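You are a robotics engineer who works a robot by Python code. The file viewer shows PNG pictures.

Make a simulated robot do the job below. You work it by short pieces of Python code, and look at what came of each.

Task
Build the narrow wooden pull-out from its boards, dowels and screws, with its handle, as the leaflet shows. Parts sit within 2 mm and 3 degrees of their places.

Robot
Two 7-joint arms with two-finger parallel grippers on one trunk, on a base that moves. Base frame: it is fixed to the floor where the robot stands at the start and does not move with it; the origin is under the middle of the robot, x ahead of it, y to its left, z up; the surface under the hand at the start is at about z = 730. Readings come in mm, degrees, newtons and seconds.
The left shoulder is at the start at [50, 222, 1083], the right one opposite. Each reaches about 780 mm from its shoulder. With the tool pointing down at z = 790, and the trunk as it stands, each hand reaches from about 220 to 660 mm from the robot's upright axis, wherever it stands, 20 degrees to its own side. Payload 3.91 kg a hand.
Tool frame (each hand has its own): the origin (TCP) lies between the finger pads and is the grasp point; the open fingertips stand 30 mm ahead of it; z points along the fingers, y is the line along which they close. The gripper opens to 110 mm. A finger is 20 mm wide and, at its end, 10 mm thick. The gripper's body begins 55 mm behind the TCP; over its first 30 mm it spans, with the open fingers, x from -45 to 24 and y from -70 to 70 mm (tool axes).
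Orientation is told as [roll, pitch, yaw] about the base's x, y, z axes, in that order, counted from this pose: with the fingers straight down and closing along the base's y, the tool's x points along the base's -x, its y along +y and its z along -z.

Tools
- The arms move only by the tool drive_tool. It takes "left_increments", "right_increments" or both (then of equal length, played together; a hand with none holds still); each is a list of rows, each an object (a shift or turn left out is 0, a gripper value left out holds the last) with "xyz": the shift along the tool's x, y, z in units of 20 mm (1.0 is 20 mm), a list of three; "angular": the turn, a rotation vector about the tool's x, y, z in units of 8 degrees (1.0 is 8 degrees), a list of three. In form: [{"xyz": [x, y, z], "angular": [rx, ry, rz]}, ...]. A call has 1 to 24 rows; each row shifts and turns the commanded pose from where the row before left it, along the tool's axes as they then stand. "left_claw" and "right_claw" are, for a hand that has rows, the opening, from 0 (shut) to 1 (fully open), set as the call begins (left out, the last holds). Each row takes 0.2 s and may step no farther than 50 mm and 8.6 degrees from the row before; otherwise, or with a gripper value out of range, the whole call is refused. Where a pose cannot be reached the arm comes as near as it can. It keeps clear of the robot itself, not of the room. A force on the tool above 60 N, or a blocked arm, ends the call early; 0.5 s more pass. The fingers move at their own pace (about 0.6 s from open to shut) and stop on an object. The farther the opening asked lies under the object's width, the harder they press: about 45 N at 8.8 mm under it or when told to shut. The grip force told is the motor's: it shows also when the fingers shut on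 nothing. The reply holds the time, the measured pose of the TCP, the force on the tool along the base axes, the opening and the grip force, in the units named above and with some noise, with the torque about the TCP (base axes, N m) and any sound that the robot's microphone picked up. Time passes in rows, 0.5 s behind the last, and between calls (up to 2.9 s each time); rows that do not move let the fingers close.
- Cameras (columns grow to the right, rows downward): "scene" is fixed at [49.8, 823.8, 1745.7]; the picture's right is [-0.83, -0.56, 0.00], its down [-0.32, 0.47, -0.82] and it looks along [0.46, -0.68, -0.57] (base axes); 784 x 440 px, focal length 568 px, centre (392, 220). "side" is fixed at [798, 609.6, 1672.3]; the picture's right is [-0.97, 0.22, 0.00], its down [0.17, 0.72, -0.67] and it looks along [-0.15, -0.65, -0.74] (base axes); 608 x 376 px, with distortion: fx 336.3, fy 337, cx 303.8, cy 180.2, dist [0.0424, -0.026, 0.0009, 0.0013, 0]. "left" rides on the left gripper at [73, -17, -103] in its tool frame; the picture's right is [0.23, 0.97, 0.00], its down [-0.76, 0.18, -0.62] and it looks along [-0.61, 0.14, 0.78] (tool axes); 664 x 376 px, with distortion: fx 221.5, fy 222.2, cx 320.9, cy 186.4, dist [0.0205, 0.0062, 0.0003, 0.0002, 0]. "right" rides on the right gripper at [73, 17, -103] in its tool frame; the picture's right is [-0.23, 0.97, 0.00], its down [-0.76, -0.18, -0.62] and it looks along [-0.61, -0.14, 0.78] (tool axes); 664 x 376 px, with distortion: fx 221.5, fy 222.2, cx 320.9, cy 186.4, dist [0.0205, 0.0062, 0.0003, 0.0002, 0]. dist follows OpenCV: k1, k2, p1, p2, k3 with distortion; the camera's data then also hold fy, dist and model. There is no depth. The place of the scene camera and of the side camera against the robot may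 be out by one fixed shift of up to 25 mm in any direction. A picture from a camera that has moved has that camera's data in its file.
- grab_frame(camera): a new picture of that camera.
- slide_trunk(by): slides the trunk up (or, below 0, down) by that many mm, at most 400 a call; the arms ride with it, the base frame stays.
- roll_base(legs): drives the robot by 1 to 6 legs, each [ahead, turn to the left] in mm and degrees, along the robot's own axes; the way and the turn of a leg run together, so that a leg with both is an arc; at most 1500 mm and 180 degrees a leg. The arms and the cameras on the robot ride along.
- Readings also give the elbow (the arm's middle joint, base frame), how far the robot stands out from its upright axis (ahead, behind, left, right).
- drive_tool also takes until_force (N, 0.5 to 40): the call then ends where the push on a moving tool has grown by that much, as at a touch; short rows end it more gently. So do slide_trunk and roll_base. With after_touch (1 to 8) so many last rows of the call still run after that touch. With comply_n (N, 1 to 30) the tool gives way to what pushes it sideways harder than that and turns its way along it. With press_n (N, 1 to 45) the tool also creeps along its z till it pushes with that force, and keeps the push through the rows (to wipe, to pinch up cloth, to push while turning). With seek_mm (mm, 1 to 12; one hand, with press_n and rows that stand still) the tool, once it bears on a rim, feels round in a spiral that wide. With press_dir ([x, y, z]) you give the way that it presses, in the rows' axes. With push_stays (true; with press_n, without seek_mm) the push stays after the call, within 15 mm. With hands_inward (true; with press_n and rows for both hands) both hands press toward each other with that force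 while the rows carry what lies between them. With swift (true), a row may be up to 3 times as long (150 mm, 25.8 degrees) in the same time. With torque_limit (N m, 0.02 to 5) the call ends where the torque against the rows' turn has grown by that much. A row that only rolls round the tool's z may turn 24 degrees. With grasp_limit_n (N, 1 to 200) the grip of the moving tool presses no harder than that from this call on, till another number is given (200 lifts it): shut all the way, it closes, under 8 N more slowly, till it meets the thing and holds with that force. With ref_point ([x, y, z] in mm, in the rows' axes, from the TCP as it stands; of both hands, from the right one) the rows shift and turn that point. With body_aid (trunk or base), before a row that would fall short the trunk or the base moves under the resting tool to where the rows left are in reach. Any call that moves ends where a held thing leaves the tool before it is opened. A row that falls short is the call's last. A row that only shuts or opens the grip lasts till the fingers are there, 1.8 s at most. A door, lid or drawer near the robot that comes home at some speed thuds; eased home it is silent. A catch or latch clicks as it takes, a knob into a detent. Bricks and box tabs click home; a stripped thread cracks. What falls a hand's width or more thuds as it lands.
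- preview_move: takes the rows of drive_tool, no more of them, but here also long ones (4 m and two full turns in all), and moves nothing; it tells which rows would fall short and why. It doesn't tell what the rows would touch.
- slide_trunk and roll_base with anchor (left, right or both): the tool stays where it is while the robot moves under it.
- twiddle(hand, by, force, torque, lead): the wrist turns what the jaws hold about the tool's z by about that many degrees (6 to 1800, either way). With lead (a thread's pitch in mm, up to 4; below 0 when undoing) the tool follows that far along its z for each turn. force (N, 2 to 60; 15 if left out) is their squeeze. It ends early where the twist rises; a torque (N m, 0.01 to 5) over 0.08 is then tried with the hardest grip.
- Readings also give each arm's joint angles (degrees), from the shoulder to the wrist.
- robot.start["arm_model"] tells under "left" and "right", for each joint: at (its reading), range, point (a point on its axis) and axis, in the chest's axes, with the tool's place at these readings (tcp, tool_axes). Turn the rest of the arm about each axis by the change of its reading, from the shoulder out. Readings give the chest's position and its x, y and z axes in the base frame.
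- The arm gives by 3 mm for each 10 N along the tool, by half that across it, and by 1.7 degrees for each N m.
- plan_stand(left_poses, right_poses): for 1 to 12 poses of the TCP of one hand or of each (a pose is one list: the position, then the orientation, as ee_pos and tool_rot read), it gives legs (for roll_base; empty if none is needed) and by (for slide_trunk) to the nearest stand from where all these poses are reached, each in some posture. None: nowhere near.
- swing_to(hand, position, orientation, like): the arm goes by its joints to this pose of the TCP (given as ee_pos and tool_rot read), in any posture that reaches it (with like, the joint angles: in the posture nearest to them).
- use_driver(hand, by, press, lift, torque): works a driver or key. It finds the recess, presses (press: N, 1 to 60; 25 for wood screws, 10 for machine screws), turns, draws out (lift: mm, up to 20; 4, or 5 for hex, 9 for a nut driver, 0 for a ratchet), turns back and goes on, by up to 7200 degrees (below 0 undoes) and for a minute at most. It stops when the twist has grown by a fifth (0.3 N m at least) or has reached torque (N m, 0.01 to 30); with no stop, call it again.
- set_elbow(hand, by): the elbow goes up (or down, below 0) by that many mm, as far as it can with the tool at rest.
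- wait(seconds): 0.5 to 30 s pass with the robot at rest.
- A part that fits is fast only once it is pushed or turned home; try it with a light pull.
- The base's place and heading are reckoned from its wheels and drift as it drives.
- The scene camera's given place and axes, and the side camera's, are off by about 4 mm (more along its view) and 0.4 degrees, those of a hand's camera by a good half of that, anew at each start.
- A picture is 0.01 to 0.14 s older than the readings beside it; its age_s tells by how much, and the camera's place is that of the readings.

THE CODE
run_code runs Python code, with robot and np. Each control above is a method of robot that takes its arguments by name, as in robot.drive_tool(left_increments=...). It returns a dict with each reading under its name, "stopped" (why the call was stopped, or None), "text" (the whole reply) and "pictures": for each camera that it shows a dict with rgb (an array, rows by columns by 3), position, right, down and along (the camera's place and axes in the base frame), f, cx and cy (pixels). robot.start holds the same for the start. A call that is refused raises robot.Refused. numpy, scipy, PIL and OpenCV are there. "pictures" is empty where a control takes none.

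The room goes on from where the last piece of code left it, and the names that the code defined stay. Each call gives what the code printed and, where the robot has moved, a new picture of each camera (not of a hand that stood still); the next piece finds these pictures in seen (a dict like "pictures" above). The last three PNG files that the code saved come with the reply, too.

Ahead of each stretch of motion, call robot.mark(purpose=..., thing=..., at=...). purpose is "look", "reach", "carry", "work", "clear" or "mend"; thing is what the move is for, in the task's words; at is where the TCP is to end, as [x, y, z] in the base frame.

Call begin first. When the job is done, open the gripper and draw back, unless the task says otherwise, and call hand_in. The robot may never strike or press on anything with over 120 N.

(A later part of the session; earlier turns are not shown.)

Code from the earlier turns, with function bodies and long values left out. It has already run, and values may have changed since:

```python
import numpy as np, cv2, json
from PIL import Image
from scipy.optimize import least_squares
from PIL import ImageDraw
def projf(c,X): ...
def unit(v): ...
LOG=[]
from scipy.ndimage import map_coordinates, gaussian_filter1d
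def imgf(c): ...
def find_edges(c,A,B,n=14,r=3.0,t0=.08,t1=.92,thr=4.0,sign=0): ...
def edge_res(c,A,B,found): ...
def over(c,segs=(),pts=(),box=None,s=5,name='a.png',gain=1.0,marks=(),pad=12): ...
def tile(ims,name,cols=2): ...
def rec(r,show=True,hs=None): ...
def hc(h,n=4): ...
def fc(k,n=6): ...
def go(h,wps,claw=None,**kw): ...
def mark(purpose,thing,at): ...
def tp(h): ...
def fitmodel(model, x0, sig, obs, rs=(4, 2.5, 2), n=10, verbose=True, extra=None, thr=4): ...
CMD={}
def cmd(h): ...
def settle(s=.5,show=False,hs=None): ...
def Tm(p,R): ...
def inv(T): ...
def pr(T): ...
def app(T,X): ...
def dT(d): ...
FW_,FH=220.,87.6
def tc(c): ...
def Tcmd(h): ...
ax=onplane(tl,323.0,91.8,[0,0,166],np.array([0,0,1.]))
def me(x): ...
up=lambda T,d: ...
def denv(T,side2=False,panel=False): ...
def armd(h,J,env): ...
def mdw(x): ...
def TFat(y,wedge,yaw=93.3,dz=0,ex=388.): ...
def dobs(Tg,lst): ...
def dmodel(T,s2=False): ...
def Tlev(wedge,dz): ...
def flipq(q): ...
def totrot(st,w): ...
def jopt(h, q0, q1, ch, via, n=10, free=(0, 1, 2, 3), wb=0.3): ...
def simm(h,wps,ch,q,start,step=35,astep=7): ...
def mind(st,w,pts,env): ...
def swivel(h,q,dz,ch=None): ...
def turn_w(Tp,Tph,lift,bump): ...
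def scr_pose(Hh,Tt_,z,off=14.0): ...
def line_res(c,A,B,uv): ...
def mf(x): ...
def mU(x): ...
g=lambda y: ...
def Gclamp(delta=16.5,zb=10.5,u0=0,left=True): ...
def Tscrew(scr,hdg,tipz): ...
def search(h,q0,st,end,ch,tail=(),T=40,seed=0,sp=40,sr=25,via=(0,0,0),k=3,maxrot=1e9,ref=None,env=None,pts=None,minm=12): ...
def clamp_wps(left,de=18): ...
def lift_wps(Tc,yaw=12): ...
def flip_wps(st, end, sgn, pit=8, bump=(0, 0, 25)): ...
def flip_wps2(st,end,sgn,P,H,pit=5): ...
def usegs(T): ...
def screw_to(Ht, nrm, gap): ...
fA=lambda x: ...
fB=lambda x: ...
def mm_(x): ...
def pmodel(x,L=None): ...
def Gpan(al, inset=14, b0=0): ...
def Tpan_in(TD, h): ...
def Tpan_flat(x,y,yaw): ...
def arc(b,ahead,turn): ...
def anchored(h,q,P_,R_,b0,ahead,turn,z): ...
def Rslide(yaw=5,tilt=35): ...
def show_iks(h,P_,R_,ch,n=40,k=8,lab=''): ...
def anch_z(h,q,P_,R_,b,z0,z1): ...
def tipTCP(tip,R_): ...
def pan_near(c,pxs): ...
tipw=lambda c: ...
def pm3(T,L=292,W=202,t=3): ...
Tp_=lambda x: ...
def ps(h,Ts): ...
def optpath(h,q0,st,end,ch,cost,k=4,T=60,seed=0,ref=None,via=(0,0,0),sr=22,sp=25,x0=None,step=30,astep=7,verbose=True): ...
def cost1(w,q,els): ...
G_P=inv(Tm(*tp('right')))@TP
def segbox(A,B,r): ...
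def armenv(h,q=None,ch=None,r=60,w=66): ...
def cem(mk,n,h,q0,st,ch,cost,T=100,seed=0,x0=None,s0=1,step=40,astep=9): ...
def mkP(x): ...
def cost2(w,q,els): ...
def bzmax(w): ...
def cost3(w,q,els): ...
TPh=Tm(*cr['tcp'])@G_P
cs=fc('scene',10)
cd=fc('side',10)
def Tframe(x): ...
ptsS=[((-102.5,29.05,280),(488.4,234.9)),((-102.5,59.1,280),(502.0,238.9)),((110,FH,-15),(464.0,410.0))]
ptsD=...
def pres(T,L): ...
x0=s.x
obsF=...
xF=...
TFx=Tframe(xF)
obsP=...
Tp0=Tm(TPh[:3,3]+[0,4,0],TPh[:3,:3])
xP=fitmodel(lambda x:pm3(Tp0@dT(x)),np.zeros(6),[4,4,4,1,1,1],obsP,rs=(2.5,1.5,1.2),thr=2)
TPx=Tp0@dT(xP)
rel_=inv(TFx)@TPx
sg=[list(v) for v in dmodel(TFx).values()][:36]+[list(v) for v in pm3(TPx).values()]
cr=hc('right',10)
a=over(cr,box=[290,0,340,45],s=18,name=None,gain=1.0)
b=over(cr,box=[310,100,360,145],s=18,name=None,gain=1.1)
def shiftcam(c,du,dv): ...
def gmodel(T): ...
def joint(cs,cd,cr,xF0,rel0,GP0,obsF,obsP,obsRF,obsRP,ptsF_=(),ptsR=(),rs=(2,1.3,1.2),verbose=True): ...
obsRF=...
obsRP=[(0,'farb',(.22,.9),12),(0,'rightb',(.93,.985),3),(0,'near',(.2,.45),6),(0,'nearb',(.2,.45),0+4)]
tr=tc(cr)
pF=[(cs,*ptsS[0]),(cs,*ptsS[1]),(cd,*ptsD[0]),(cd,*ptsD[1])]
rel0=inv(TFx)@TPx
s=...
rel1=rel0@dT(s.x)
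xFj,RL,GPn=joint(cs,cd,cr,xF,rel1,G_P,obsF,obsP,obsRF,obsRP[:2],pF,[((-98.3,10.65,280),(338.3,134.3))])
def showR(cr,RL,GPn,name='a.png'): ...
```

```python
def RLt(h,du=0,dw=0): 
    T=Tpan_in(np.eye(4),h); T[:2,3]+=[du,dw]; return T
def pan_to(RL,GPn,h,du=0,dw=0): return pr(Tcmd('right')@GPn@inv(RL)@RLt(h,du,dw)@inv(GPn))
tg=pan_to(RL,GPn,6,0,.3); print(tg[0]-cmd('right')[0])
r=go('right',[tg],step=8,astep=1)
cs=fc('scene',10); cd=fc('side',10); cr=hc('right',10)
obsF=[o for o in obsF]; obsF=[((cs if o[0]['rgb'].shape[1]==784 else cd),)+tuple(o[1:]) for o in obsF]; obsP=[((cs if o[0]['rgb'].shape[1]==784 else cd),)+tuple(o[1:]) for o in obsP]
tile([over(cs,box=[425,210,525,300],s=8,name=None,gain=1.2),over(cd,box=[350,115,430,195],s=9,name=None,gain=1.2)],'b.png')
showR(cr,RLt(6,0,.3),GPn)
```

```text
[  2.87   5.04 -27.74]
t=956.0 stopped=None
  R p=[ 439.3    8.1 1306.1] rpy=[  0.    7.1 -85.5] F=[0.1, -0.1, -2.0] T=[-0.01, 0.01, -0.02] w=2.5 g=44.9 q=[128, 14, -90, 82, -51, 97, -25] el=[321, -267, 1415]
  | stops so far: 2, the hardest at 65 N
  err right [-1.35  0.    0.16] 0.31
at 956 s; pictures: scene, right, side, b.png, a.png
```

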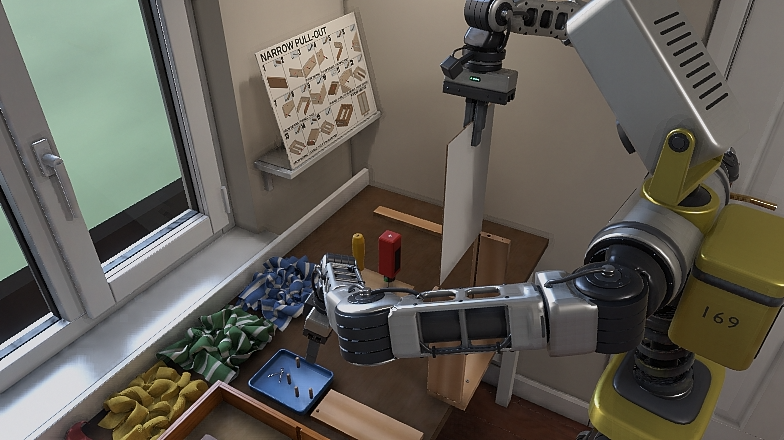

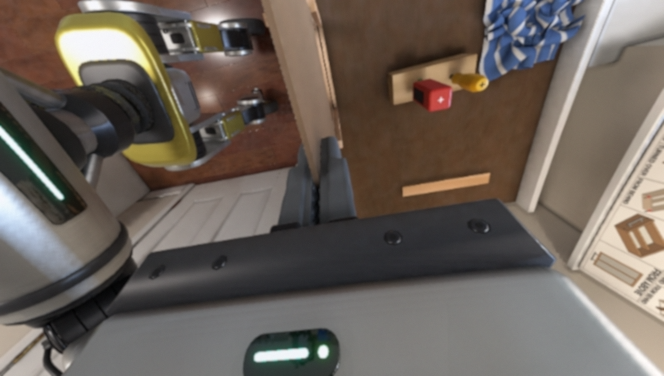

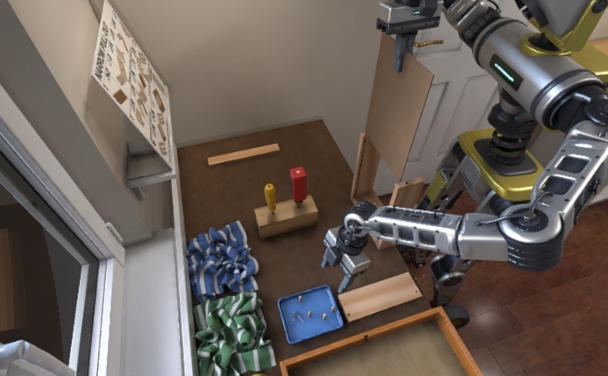

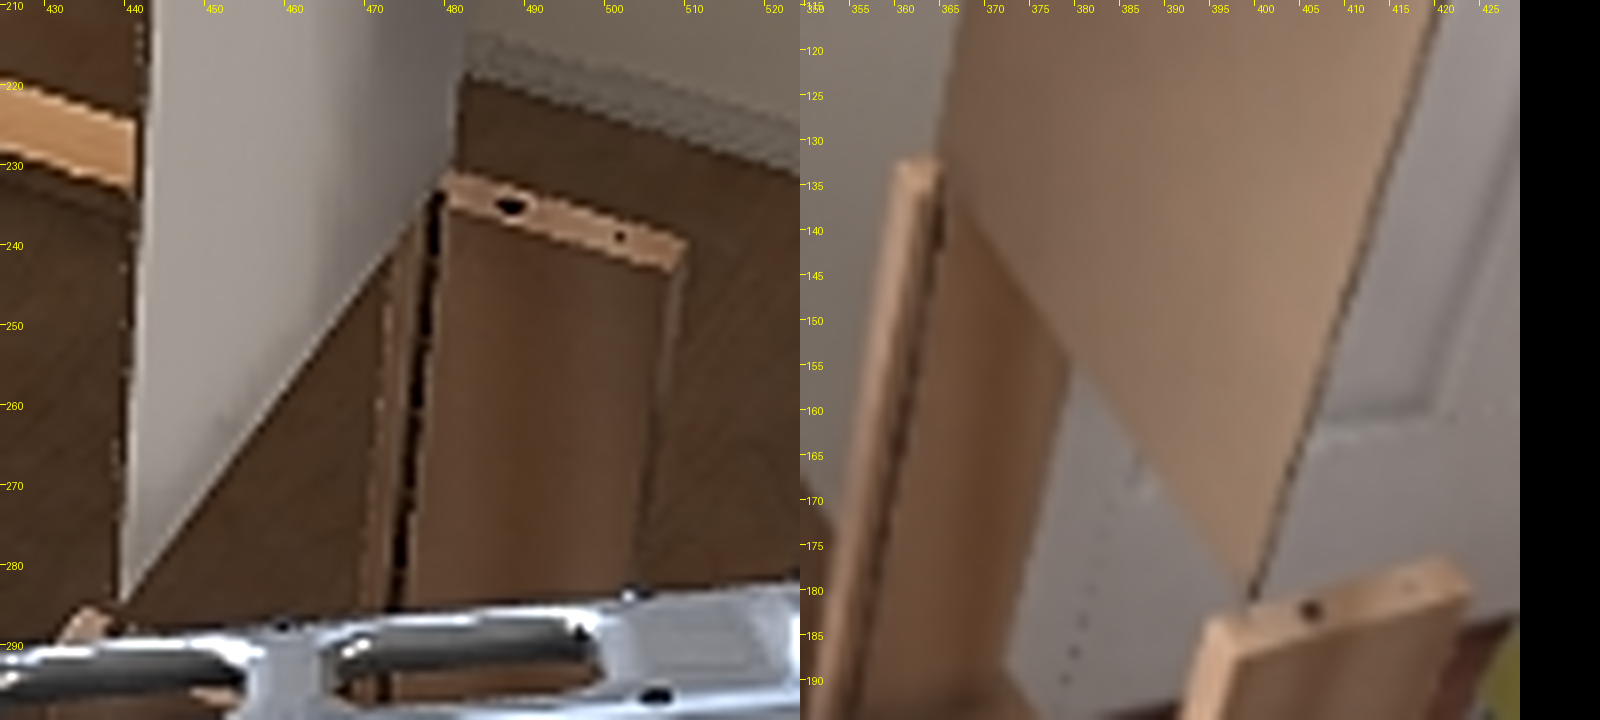

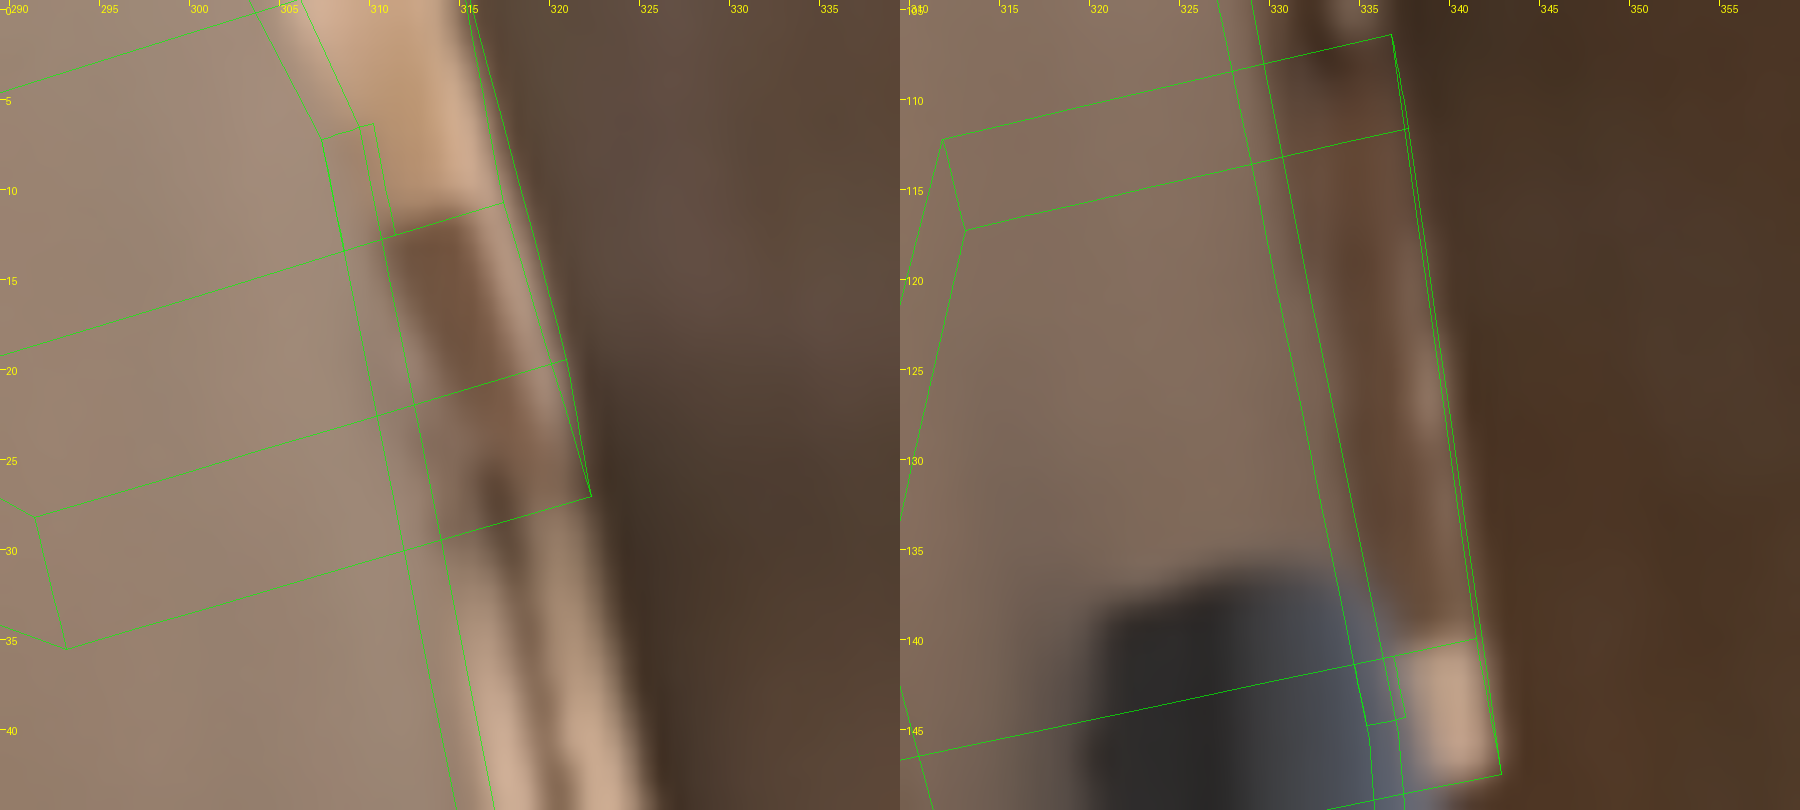

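```python
obsF2=[o for o in obsF if not(o[0] is cs and o[1] in('bz10',)) and not (o[0] is cd and o[1] in('bw01','bz11'))]+[(cs,'bz10',(.48,.85)),(cd,'bz11',(.1,.5))]
obsF2=[(o[0],o[1],(.3,.9)) if (o[0] is cs and o[1] in('bw01','bw11')) else o for o in obsF2]
obsRF=[(0,'an',(.15,.7),2),(0,'bn',(.15,.6),2),(0,'bo',(.1,.45),2),(0,'bu01',(.2,.8),3),(0,'au01',(.02,.45),3),(0,'fu01',(.25,.8),6)]
pF=[(cs,*ptsS[0]),(cs,*ptsS[1]),(cd,*ptsD[0])]
xFk,RL,GPk=joint(cs,cd,cr,xFj,RLt(6,0,.3),GPn,obsF2,obsP,obsRF,obsRP[:1],pF,[],rs=(1.5,1.2))
showR(cr,RL,GPk)
sg=[list(v) for v in pm3(Tframe(xFk)@RL).values()]+[list(v) for v in dmodel(Tframe(xFk)).values()][12:36]+[app(Tframe(xFk),[[s*95,8.6,280],[s*101.8,8.6,280],[s*101.8,12.7,280],[s*95,12.7,280]]) for s in(1,-1)]
tile([over(cs,segs=sg,box=[428,270,456,295],s=20,name=None,gain=1.2),over(cs,segs=sg,box=[467,220,495,245],s=20,name=None,gain=1.2),over(cd,segs=sg,box=[387,168,415,193],s=20,name=None,gain=1.2),over(cd,segs=sg,box=[352,122,380,147],s=20,name=None,gain=1.2)],'b.png')
```

```text
[('bw01', 10, 0.12), ('bw11', 10, 0.11), ('bz01', 6, 0.12), ('az10', 10, -0.04), ('fw10', 10, 0.02), ('fu10', 8, -0.03), ('aw01', 8, -0.09), ('aw11', 10, 0.08), ('az00', 9, 0.15), ('az10', 10, 0.41), ('az11', 9, -0.07), ('bz00', 10, 0.09), ('bz10', 10, 0.23), ('bz10', 10, 0.2), ('bz11', 10, -0.39), ('right', 10, 0.07), ('left', 10, 0.15), ('far', 10, -0.4), ('near', 7, -0.19), ('rightb', 10, -0.23), ('leftb', 10, -0.29), ('farb', 9, 0.15), ('near', 10, 0.2), ('an', 2, -0.02), ('bn', 2, 0.07), ('bo', 2, -0.04), ('bu01', 3, 0.14), ('au01', 3, 0.23), ('fu01', 6, -0.01), ('farb', 11, 0.05)]
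x [ 0.18 -0.35 -0.36 -0.08  0.03 -0.02  0.68  0.12  0.16 -0.14  0.05 -0.03  0.13 -0.13 -0.02 -0.17 -0.01 -0.1   0.09  0.16]
corners [[101.05, 11.11, 285.38], [-100.95, 10.61, 285.27], [100.88, 11.36, 577.38], [-101.12, 10.86, 577.27]]
at 956 s; pictures: a.png, b.png
```

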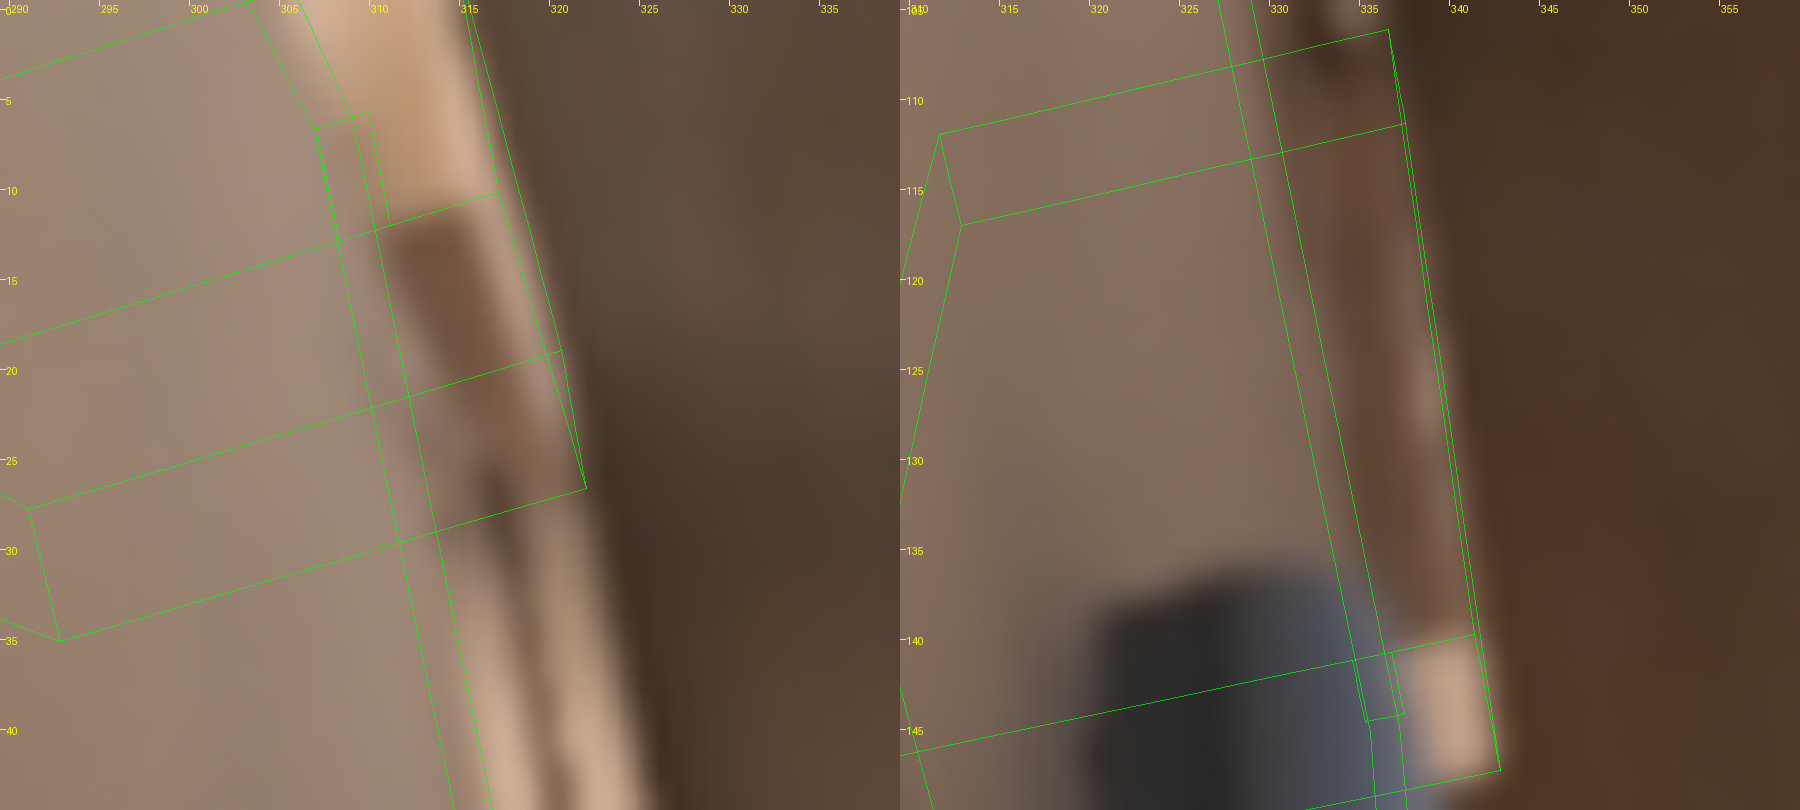

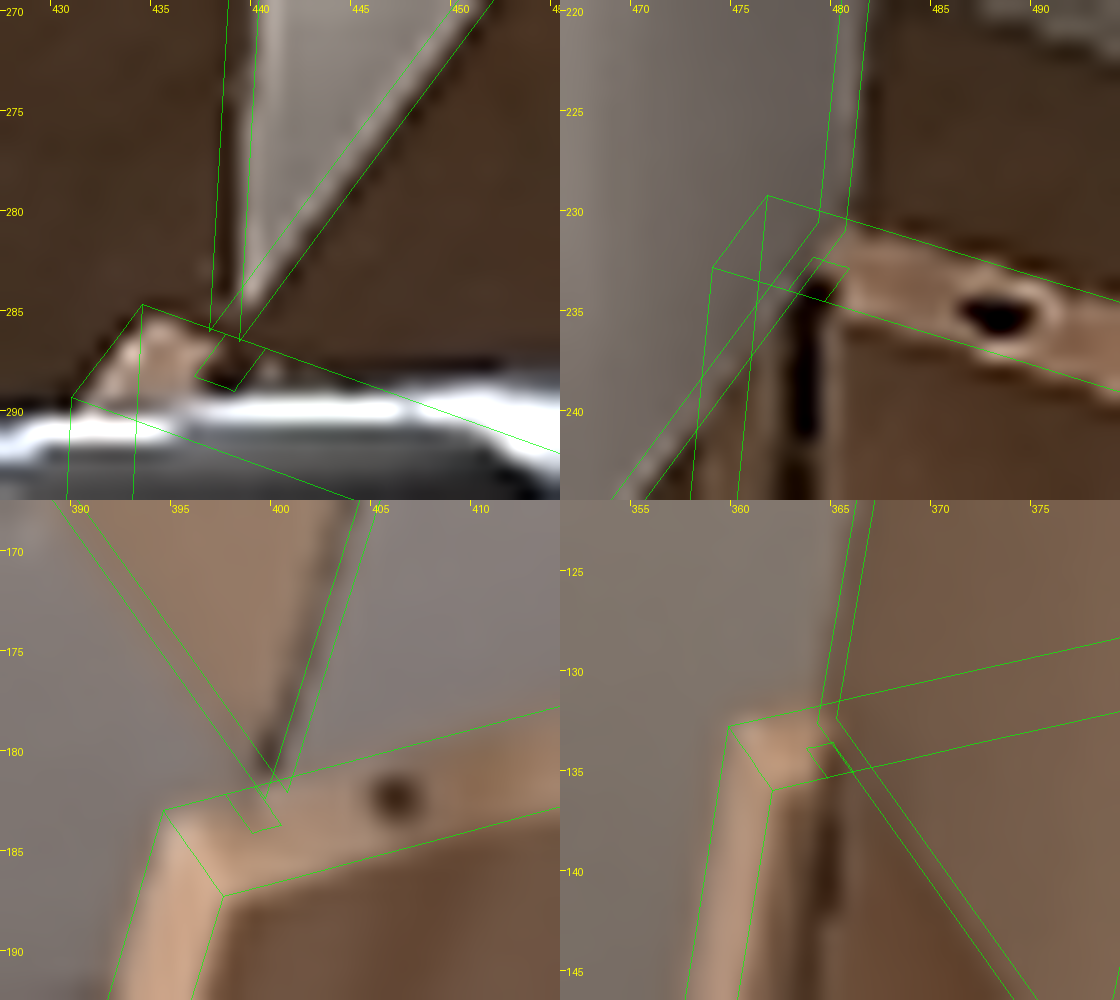

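```python
def prof(c,A,B,t0,t1,r=4,n=30):
    ts=np.linspace(t0,t1,n); X=A+(B-A)*ts[:,None]; uv=projf(c,X); d=projf(c,X+unit(B-A))-uv; d/=np.linalg.norm(d,axis=1)[:,None]; nr=np.stack([-d[:,1],d[:,0]],1); s=np.arange(-r,r+.01,.25)
    im=imgf(c); q=uv[:,None]+s[None,:,None]*nr[:,None]
    return s,np.stack([map_coordinates(im[...,k],[q[...,1],q[...,0]],order=3,mode='nearest').mean(0) for k in range(3)],1)
import matplotlib; matplotlib.use('Agg'); import matplotlib.pyplot as plt
TF_=Tframe(xFk); EP=pm3(TF_@RL); EF=dmodel(TF_); tr=tc(cr); ERF=gmodel(GPk@inv(RL)); ERP=pm3(GPk)
L=[('side right(b)',cd,EP['rightb'],.8,.97),('side leftb',cd,EP['leftb'],.03,.2),('scene right',cs,EP['right'],.8,.95),('scene left',cs,EP['left'],.02,.08),('side az00',cd,EF['az00'],.8,.97),('side bz00',cd,EF['bz00'],.8,.97),('scene groove b',cs,tuple(app(TF_,[[-95,10.65,0],[-95,10.65,280]])),.6,.9),('side groove b',cd,tuple(app(TF_,[[-95,10.65,0],[-95,10.65,280]])),.6,.9),('R farb left',tr,ERP['farb'],.8,.95),('R farb right',tr,ERP['farb'],.15,.3),('R au01',tr,ERF['au01'],.05,.4),('R bu01',tr,ERF['bu01'],.2,.8)]
fig,ax=plt.subplots(3,4,figsize=(16,10))
for a,(n,c,E,t0,t1) in zip(ax.ravel(),L):
    s,P=prof(c,*E,t0,t1,5)
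    for k in range(3): a.plot(s,P[:,k],'rgb'[k])
    X=(E[0]+(E[1]-E[0])*(t0+t1)/2); d=projf(c,X+unit(E[1]-E[0]))[0]-projf(c,X)[0]; nr=unit(np.array([-d[1],d[0]])); Rf=(TF_ if c is not tr else GPk@inv(RL))[:3,:3]
    a.set_title(n+' u:%.2f w:%.2f px/mm'%tuple((projf(c,X+Rf[:,k])[0]-projf(c,X)[0])@nr for k in(0,1))); a.axvline(0,color='k'); a.grid()
plt.tight_layout(); plt.savefig('a.png',dpi=100)
```

```text
Traceback (most recent call last):
  File "code360", line 5, in <module>
    import matplotlib; matplotlib.use('Agg'); import matplotlib.pyplot as plt
    ^^^^^^^^^^^^^^^^^
ModuleNotFoundError: No module named 'matplotlib'
at 956 s; pictures: none, as the robot has not moved
```

```python
TF_=Tframe(xFk); EP=pm3(TF_@RL); EF=dmodel(TF_); tr=tc(cr); ERF=gmodel(GPk@inv(RL)); ERP=pm3(GPk)
L=[('side rightb',cd,EP['rightb'],.8,.97),('side leftb',cd,EP['leftb'],.03,.2),('scene right',cs,EP['right'],.8,.95),('scene left',cs,EP['left'],.02,.08),('side az00',cd,EF['az00'],.8,.97),('side bz00',cd,EF['bz00'],.8,.97),('scene groove b',cs,tuple(app(TF_,[[-95,10.65,0],[-95,10.65,280]])),.6,.9),('side groove b',cd,tuple(app(TF_,[[-95,10.65,0],[-95,10.65,280]])),.6,.9),('R farb left',tr,ERP['farb'],.8,.95),('R farb right',tr,ERP['farb'],.15,.3),('R au01',tr,ERF['au01'],.05,.4),('R bu01',tr,ERF['bu01'],.2,.8)]
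def plotprof(L,name='a.png',r=5):
    ims=[]
    for n,c,E,t0,t1,Rf in L:
        s,P=prof(c,*E,t0,t1,r); im=Image.new('RGB',(420,300),'white'); d=ImageDraw.Draw(im); lo,hi=P.min()-3,P.max()+3; sc=400/(2*r)
        for g in range(-r,r+1): d.line([(210+g*sc,20),(210+g*sc,300)],fill=(0,0,0) if g==0 else (215,215,215))
        for k,col in enumerate(('red','green','blue')): d.line([(210+a*sc,295-(b-lo)/(hi-lo)*270) for a,b in zip(s,P[:,k])],fill=col,width=2)
        X=(E[0]+(E[1]-E[0])*(t0+t1)/2); dd=projf(c,X+unit(E[1]-E[0]))[0]-projf(c,X)[0]; nr=unit(np.array([-dd[1],dd[0]]))
        d.text((4,3),n+'  u:%.2f w:%.2f px/mm'%tuple((projf(c,X+Rf[:,k])[0]-projf(c,X)[0])@nr for k in(0,1)),fill='black'); ims.append(im)
    tile(ims,name,4)
plotprof([l+(((TF_ if l[1] is not tr else GPk@inv(RL))[:3,:3]),) for l in L])
```

```text
at 956 s; pictures: a.png
```

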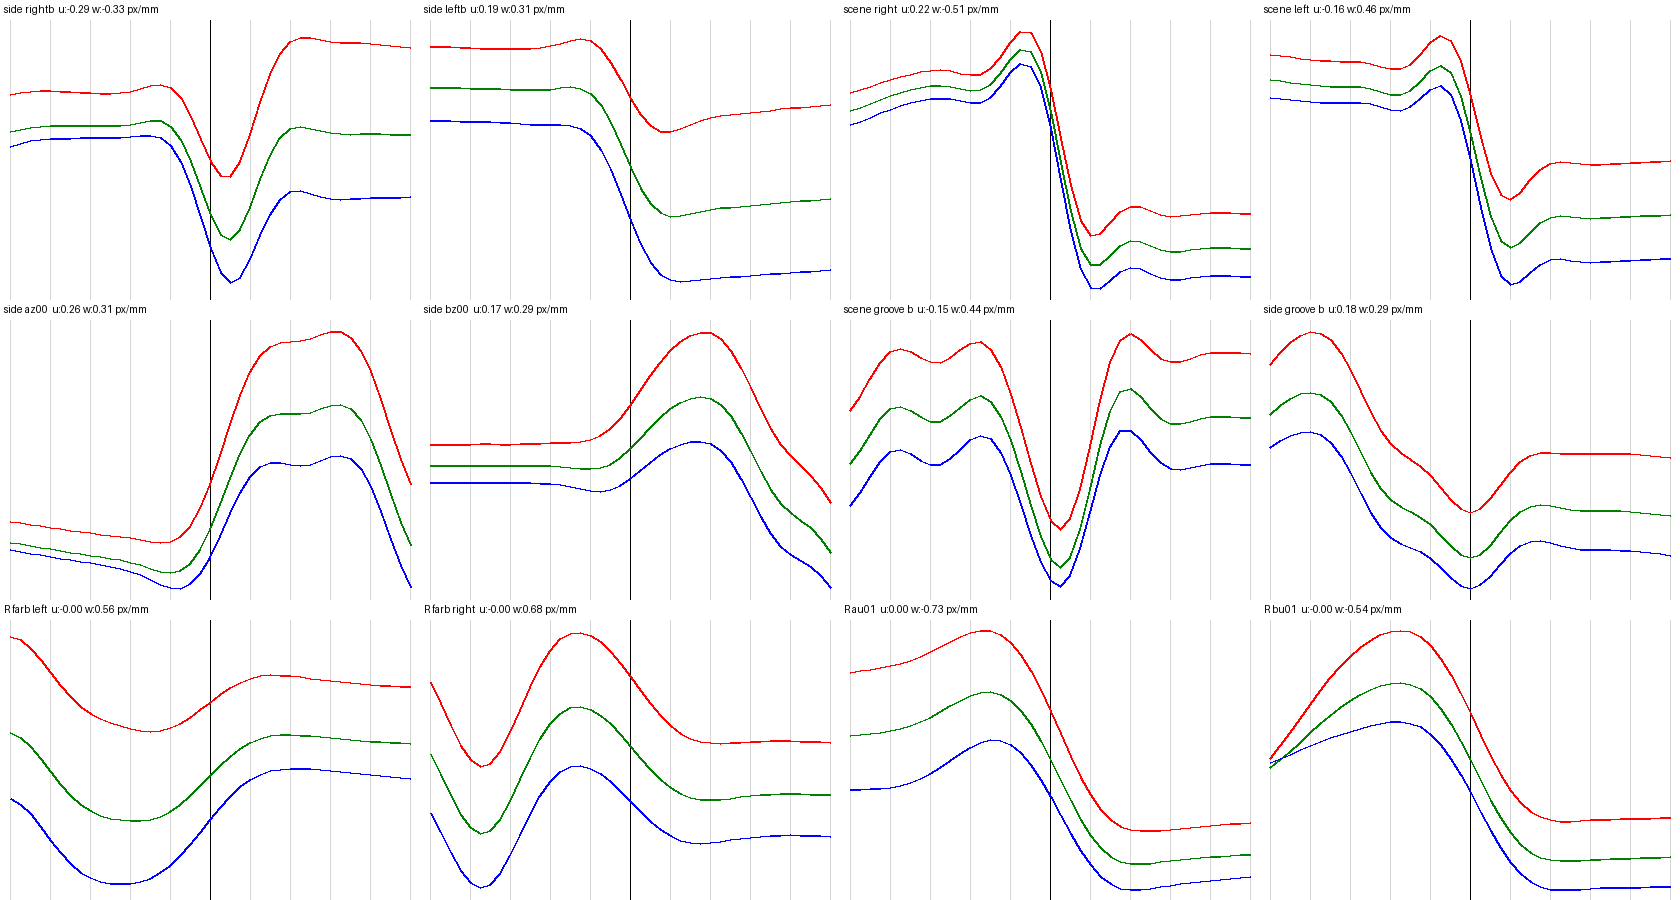

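```python
p,R=cmd('right'); Uw=(R@GPk[:3,:3]@inv(RL)[:3,:3]); ud,wd,zd=Uw.T; print(Uw.round(3))
d=ud*0.9
mark('work','bottom panel',p+d-zd*291)
r=go('right',[(p+d-zd*2,R),(p+d-zd*25,R)],step=2.5,until_force=2.5,ease=False)
settle(.5,True,['right'])
cr=hc('right',4); cs=fc('scene'); cd=fc('side')
tile([over(cs,box=[425,210,525,300],s=8,name=None,gain=1.2),over(cd,box=[350,115,430,195],s=9,name=None,gain=1.2)],'b.png')
```

```text
[[-0.08 -1.    0.  ]
 [ 1.   -0.08  0.01]
 [-0.    0.    1.  ]]
t=957.5 stopped=stopped in row 5 (right hand): the force on the tool changed by as much as was asked; the commanded pose now lies on the row's line, as far along as the tool got
  R p=[ 438.1    7.9 1300.3] rpy=[  0.    7.  -85.5] F=[-0.4, 0.2, -0.6] T=[-0.06, -0.04, 0.03] w=2.5 g=44.8 q=[127, 14, -90, 83, -52, 96, -25] el=[325, -269, 1414]
  | stops so far: 2, the hardest at 65 N | stopped in row 5 (right hand): the force on the tool changed by as much as was asked; the commanded pose now lies on the row's line, as far along as the tool got
  err right [ -0.34   0.94 -19.14] 0.3
t=958.0 stopped=None
  R p=[ 438.1    7.9 1300.3] rpy=[ -0.    7.  -85.5] F=[0.3, -0.6, 0.3] T=[-0.05, 0.02, 0.02] w=2.5 g=45.3 q=[127, 14, -90, 83, -52, 96, -25] el=[325, -269, 1414]
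  | stops so far: 2, the hardest at 65 N
at 958 s; pictures: scene, right, side, b.png
```

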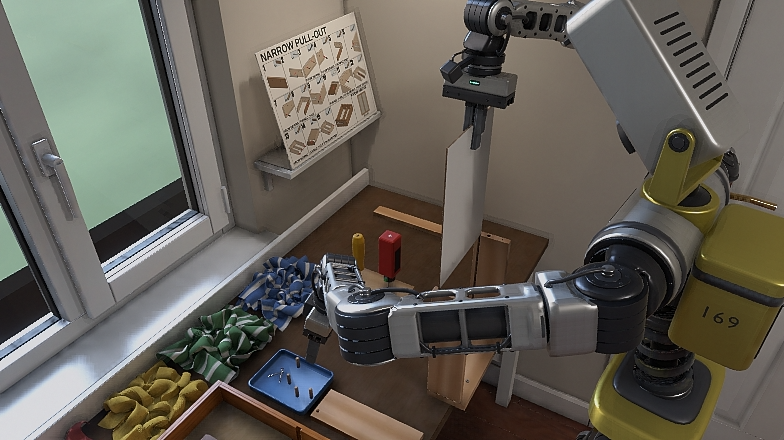

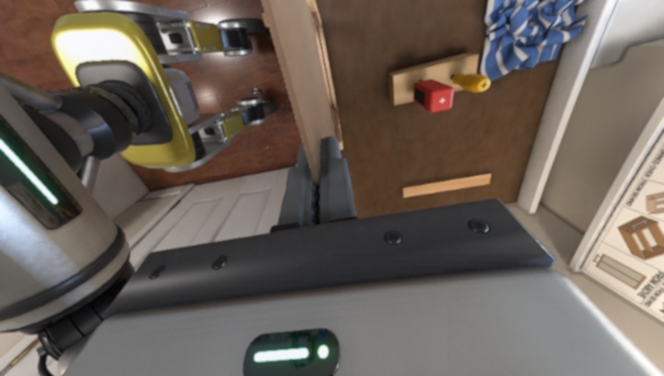

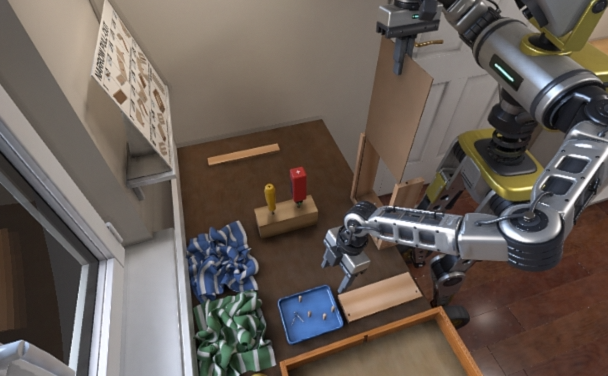

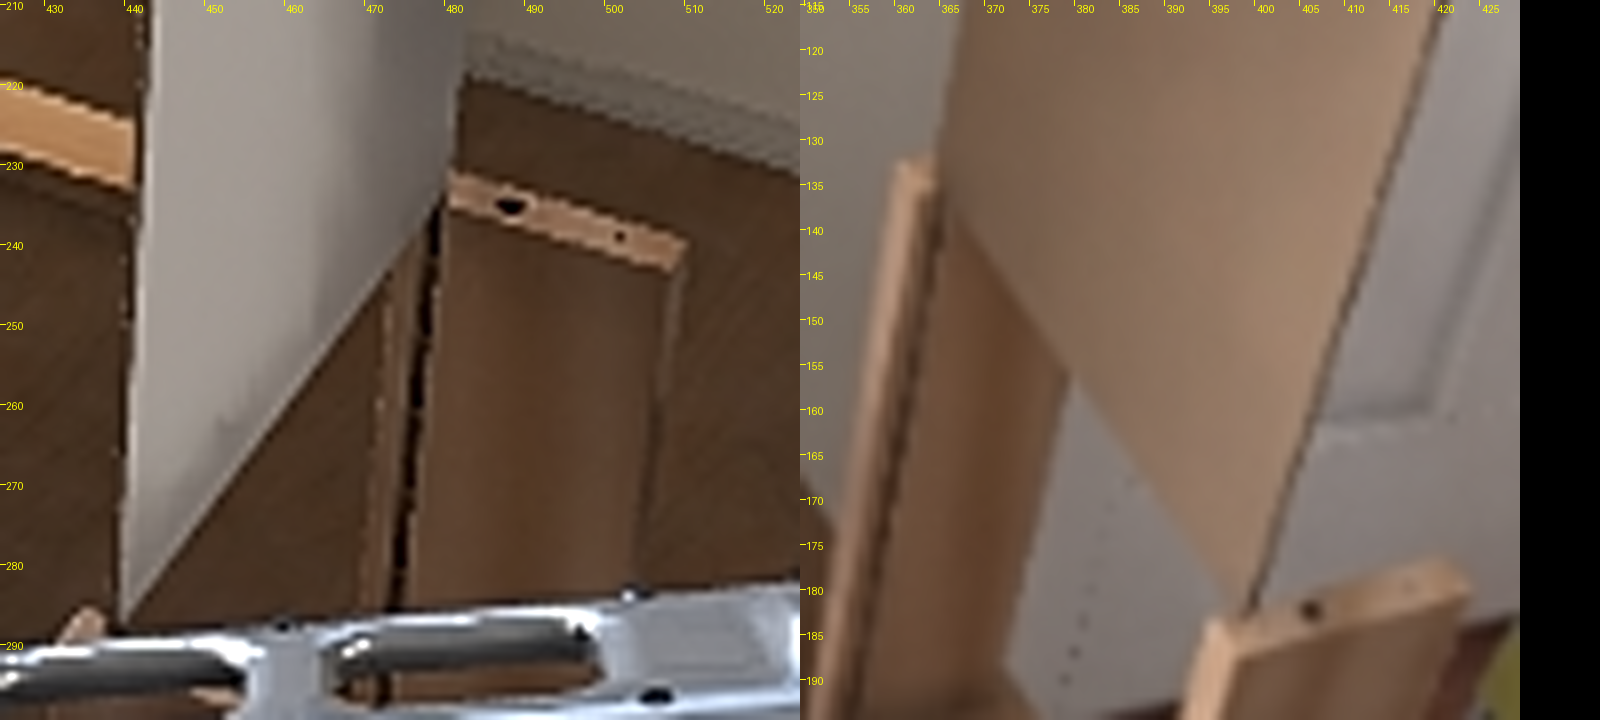

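```python
FT=[]
for i in range(3):
    r=settle(1.5); FT.append(r['right_ft_force']+r['right_ft_torque'])
print(np.round(FT,2),np.mean(FT,0).round(2))
print([ (e['t'],e['right_ft_force'],e['right_ft_torque']) for e in LOG[-9:-3]])
cs=fc('scene',16); cd=fc('side',16); cr=hc('right',16)
RLc=RL.copy(); RLc[0,3]+=0.9; RLc[2,3]-=5.3
TF_=Tframe(xFk); EP=pm3(TF_@RLc); EF=dmodel(TF_); tr=tc(cr); ERF=gmodel(GPk@inv(RLc)); ERP=pm3(GPk)
L=[('side rightb',cd,EP['rightb'],.8,.97),('side leftb',cd,EP['leftb'],.03,.2),('scene right',cs,EP['right'],.8,.95),('scene left',cs,EP['left'],.02,.08),('side az00',cd,EF['az00'],.8,.97),('side az10',cd,EF['az10'],.8,.97),('scene groove b',cs,tuple(app(TF_,[[-95,10.65,0],[-95,10.65,280]])),.6,.9),('side groove b',cd,tuple(app(TF_,[[-95,10.65,0],[-95,10.65,280]])),.6,.9),('R an',tr,ERF['an'],.2,.6),('R rightb',tr,ERP['rightb'],.93,.98),('R au01',tr,ERF['au01'],.05,.4),('R bu01',tr,ERF['bu01'],.2,.8)]
plotprof([l+(((TF_ if l[1] is not tr else GPk@inv(RLc))[:3,:3]),) for l in L])
sg=[list(v) for v in pm3(TF_@RLc).values()]+[list(v) for v in dmodel(TF_).values()][12:36]+[app(TF_,[[s*95,8.6,280],[s*101.8,8.6,280],[s*101.8,12.7,280],[s*95,12.7,280]]) for s in(1,-1)]
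tile([over(cs,segs=sg,box=[428,272,456,297],s=20,name=None,gain=1.2),over(cs,segs=sg,box=[467,220,495,245],s=20,name=None,gain=1.2),over(tr,box=[296,0,324,25],s=20,name=None,gain=1.1),over(cd,segs=sg,box=[387,168,415,193],s=20,name=None,gain=1.2),over(cd,segs=sg,box=[352,122,380,147],s=20,name=None,gain=1.2),over(tr,box=[322,127,350,152],s=20,name=None,gain=1.1)],'b.png',3)
```

```text
[[ 0.9   0.3   0.1  -0.05 -0.01  0.01]
 [-0.8  -0.3  -1.    0.    0.01 -0.01]
 [-0.2  -0.1  -0.9  -0.01 -0.02 -0.01]] [-0.03 -0.03 -0.6  -0.02 -0.01 -0.  ]
[(944.1, [-0.4, -0.3, -1.3], [0.0, 0.18, -0.03]), (949.4, [-0.4, -0.4, -1.1], [-0.19, 0.04, 0.02]), (954.6, [-0.7, 0.0, -1.8], [-0.02, -0.03, 0.0]), (956.0, [0.1, -0.1, -2.0], [-0.01, 0.01, -0.02]), (957.5, [-0.4, 0.2, -0.6], [-0.06, -0.04, 0.03]), (958.0, [0.3, -0.6, 0.3], [-0.05, 0.02, 0.02])]
at 963 s; pictures: scene, side, a.png, b.png
```

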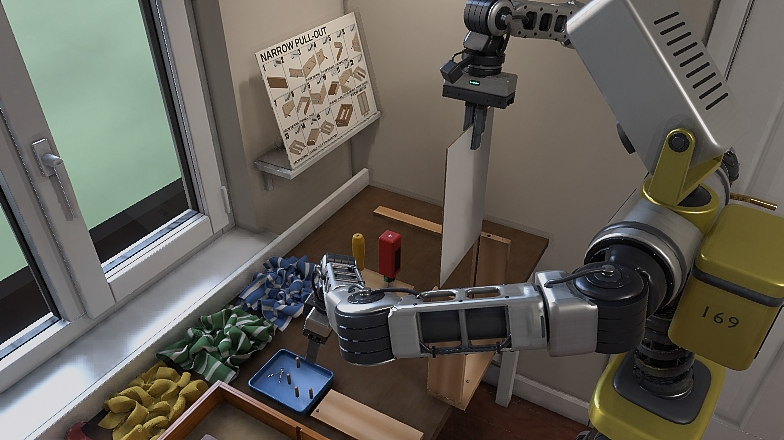

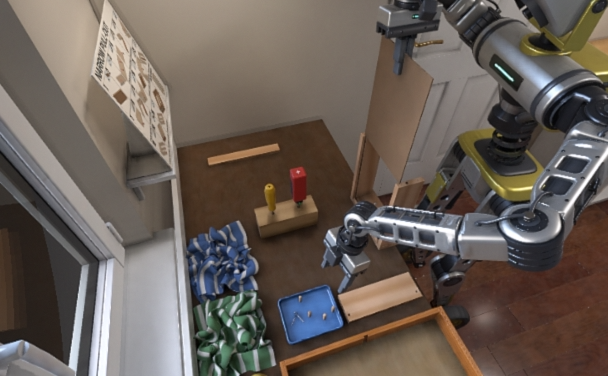

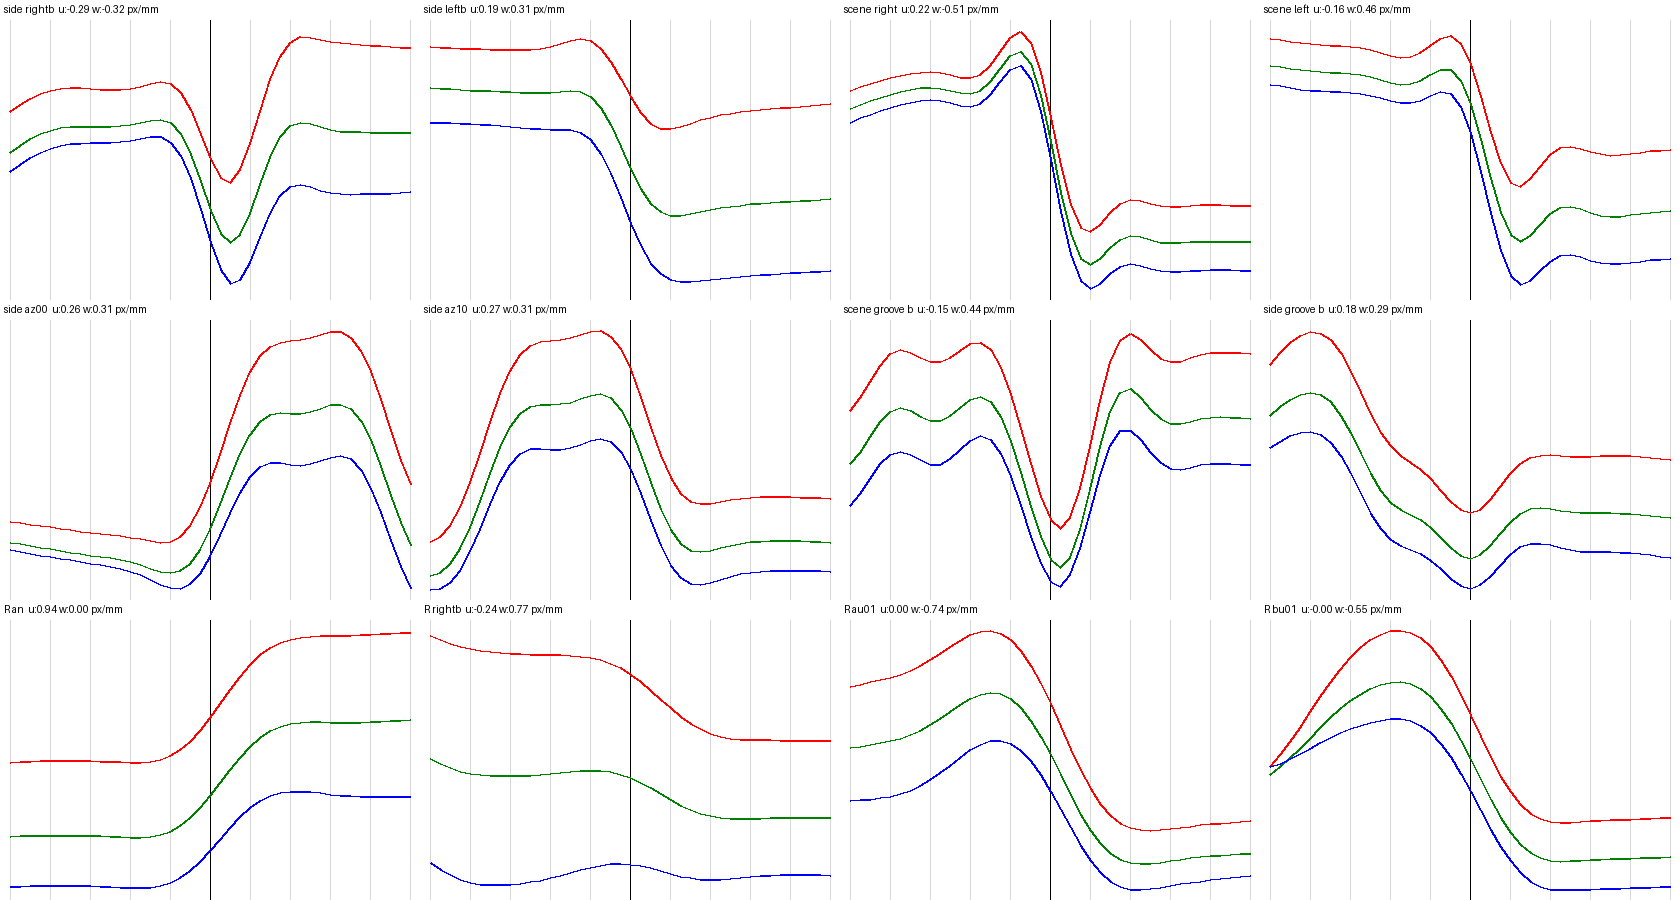

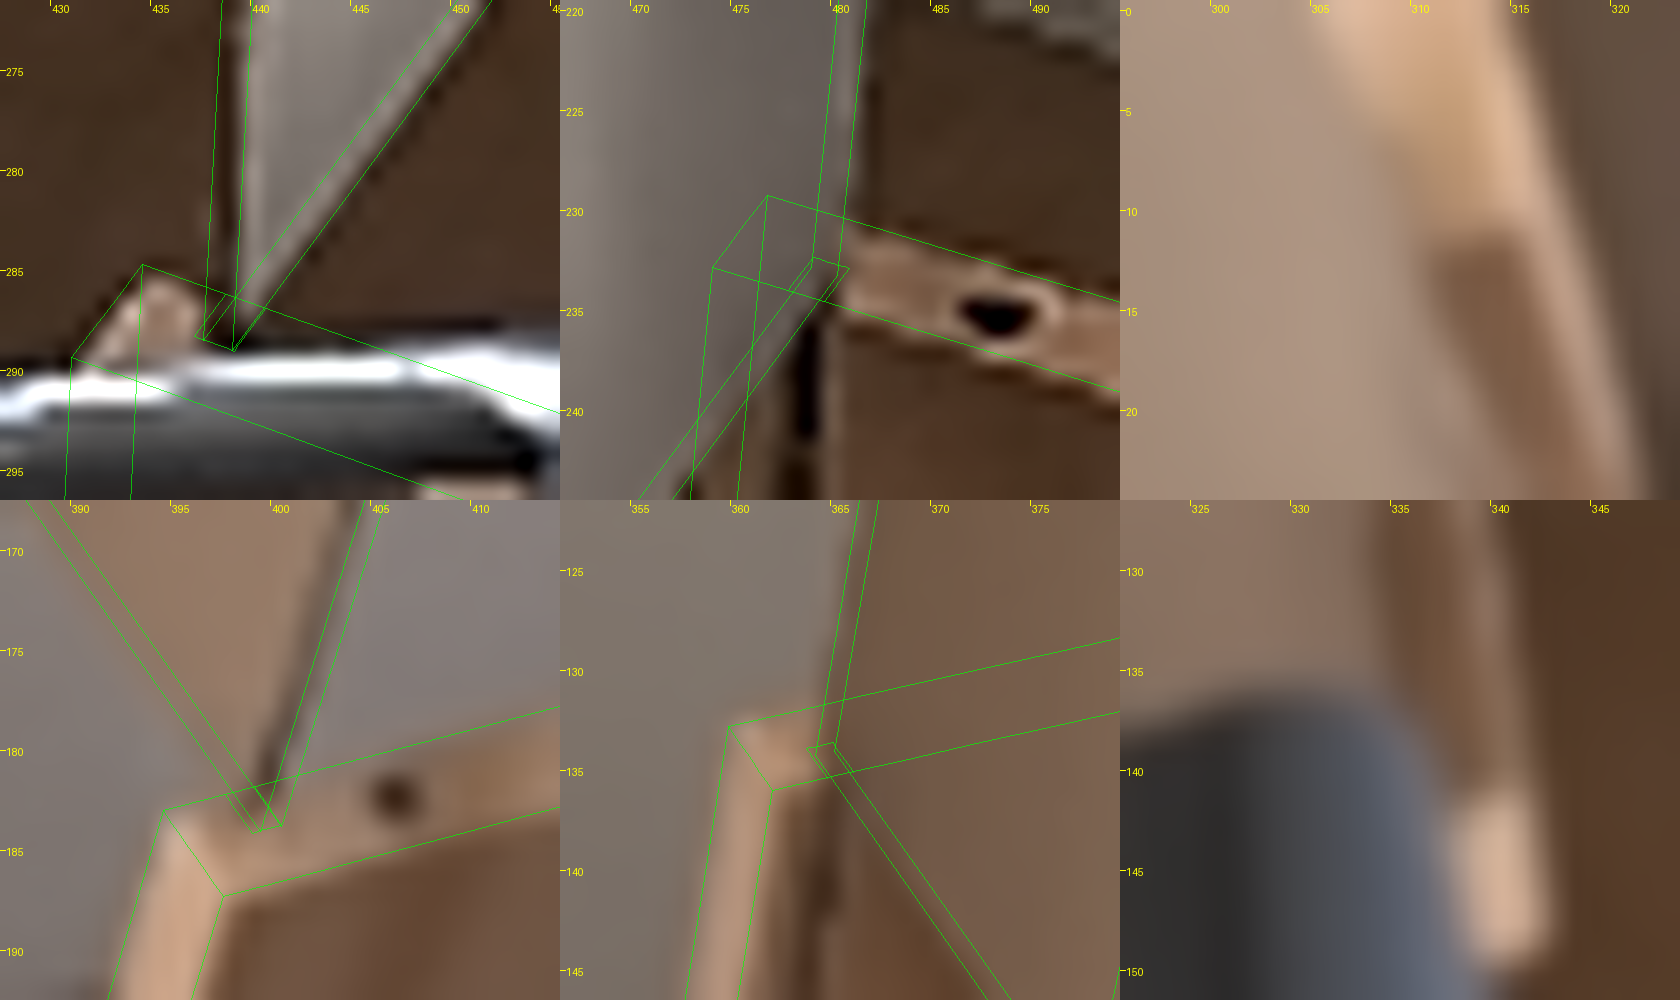

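```python
p,R=tp('right'); tU,tW,tZ=R.T@ud,R.T@wd,R.T@zd
st=[tU*.9-tZ*.15]+[tW*.6-tZ*.01]*4+[-tW*.6-tZ*.01]*8+[tW*.6-tZ*.01]*4+[-tZ*s for s in(.8,1.2,2,2.5,3,3,3)]
r=rec(robot.drive_tool(right_increments=[{'xyz':(s/20).tolist()} for s in st],until_force=3.5),True,['right']); CMD.clear()
cs=fc('scene'); cd=fc('side')
tile([over(cs,box=[425,210,525,300],s=8,name=None,gain=1.2),over(cd,box=[350,115,430,195],s=9,name=None,gain=1.2)],'b.png')
```

```text
t=967.2 stopped=stopped in row 21 (right hand): the force on the tool changed by as much as was asked; the commanded pose now lies on the row's line, as far along as the tool got
  R p=[ 436.8    8.3 1300.9] rpy=[  0.2   6.9 -85.4] F=[-0.2, -0.2, 0.0] T=[0.02, -0.07, -0.01] w=2.5 g=44.7 q=[127, 14, -90, 83, -52, 96, -25] el=[323, -268, 1414]
  | stops so far: 2, the hardest at 65 N | stopped in row 21 (right hand): the force on the tool changed by as much as was asked; the commanded pose now lies on the row's line, as far along as the tool got
at 967 s; pictures: scene, side, b.png
```

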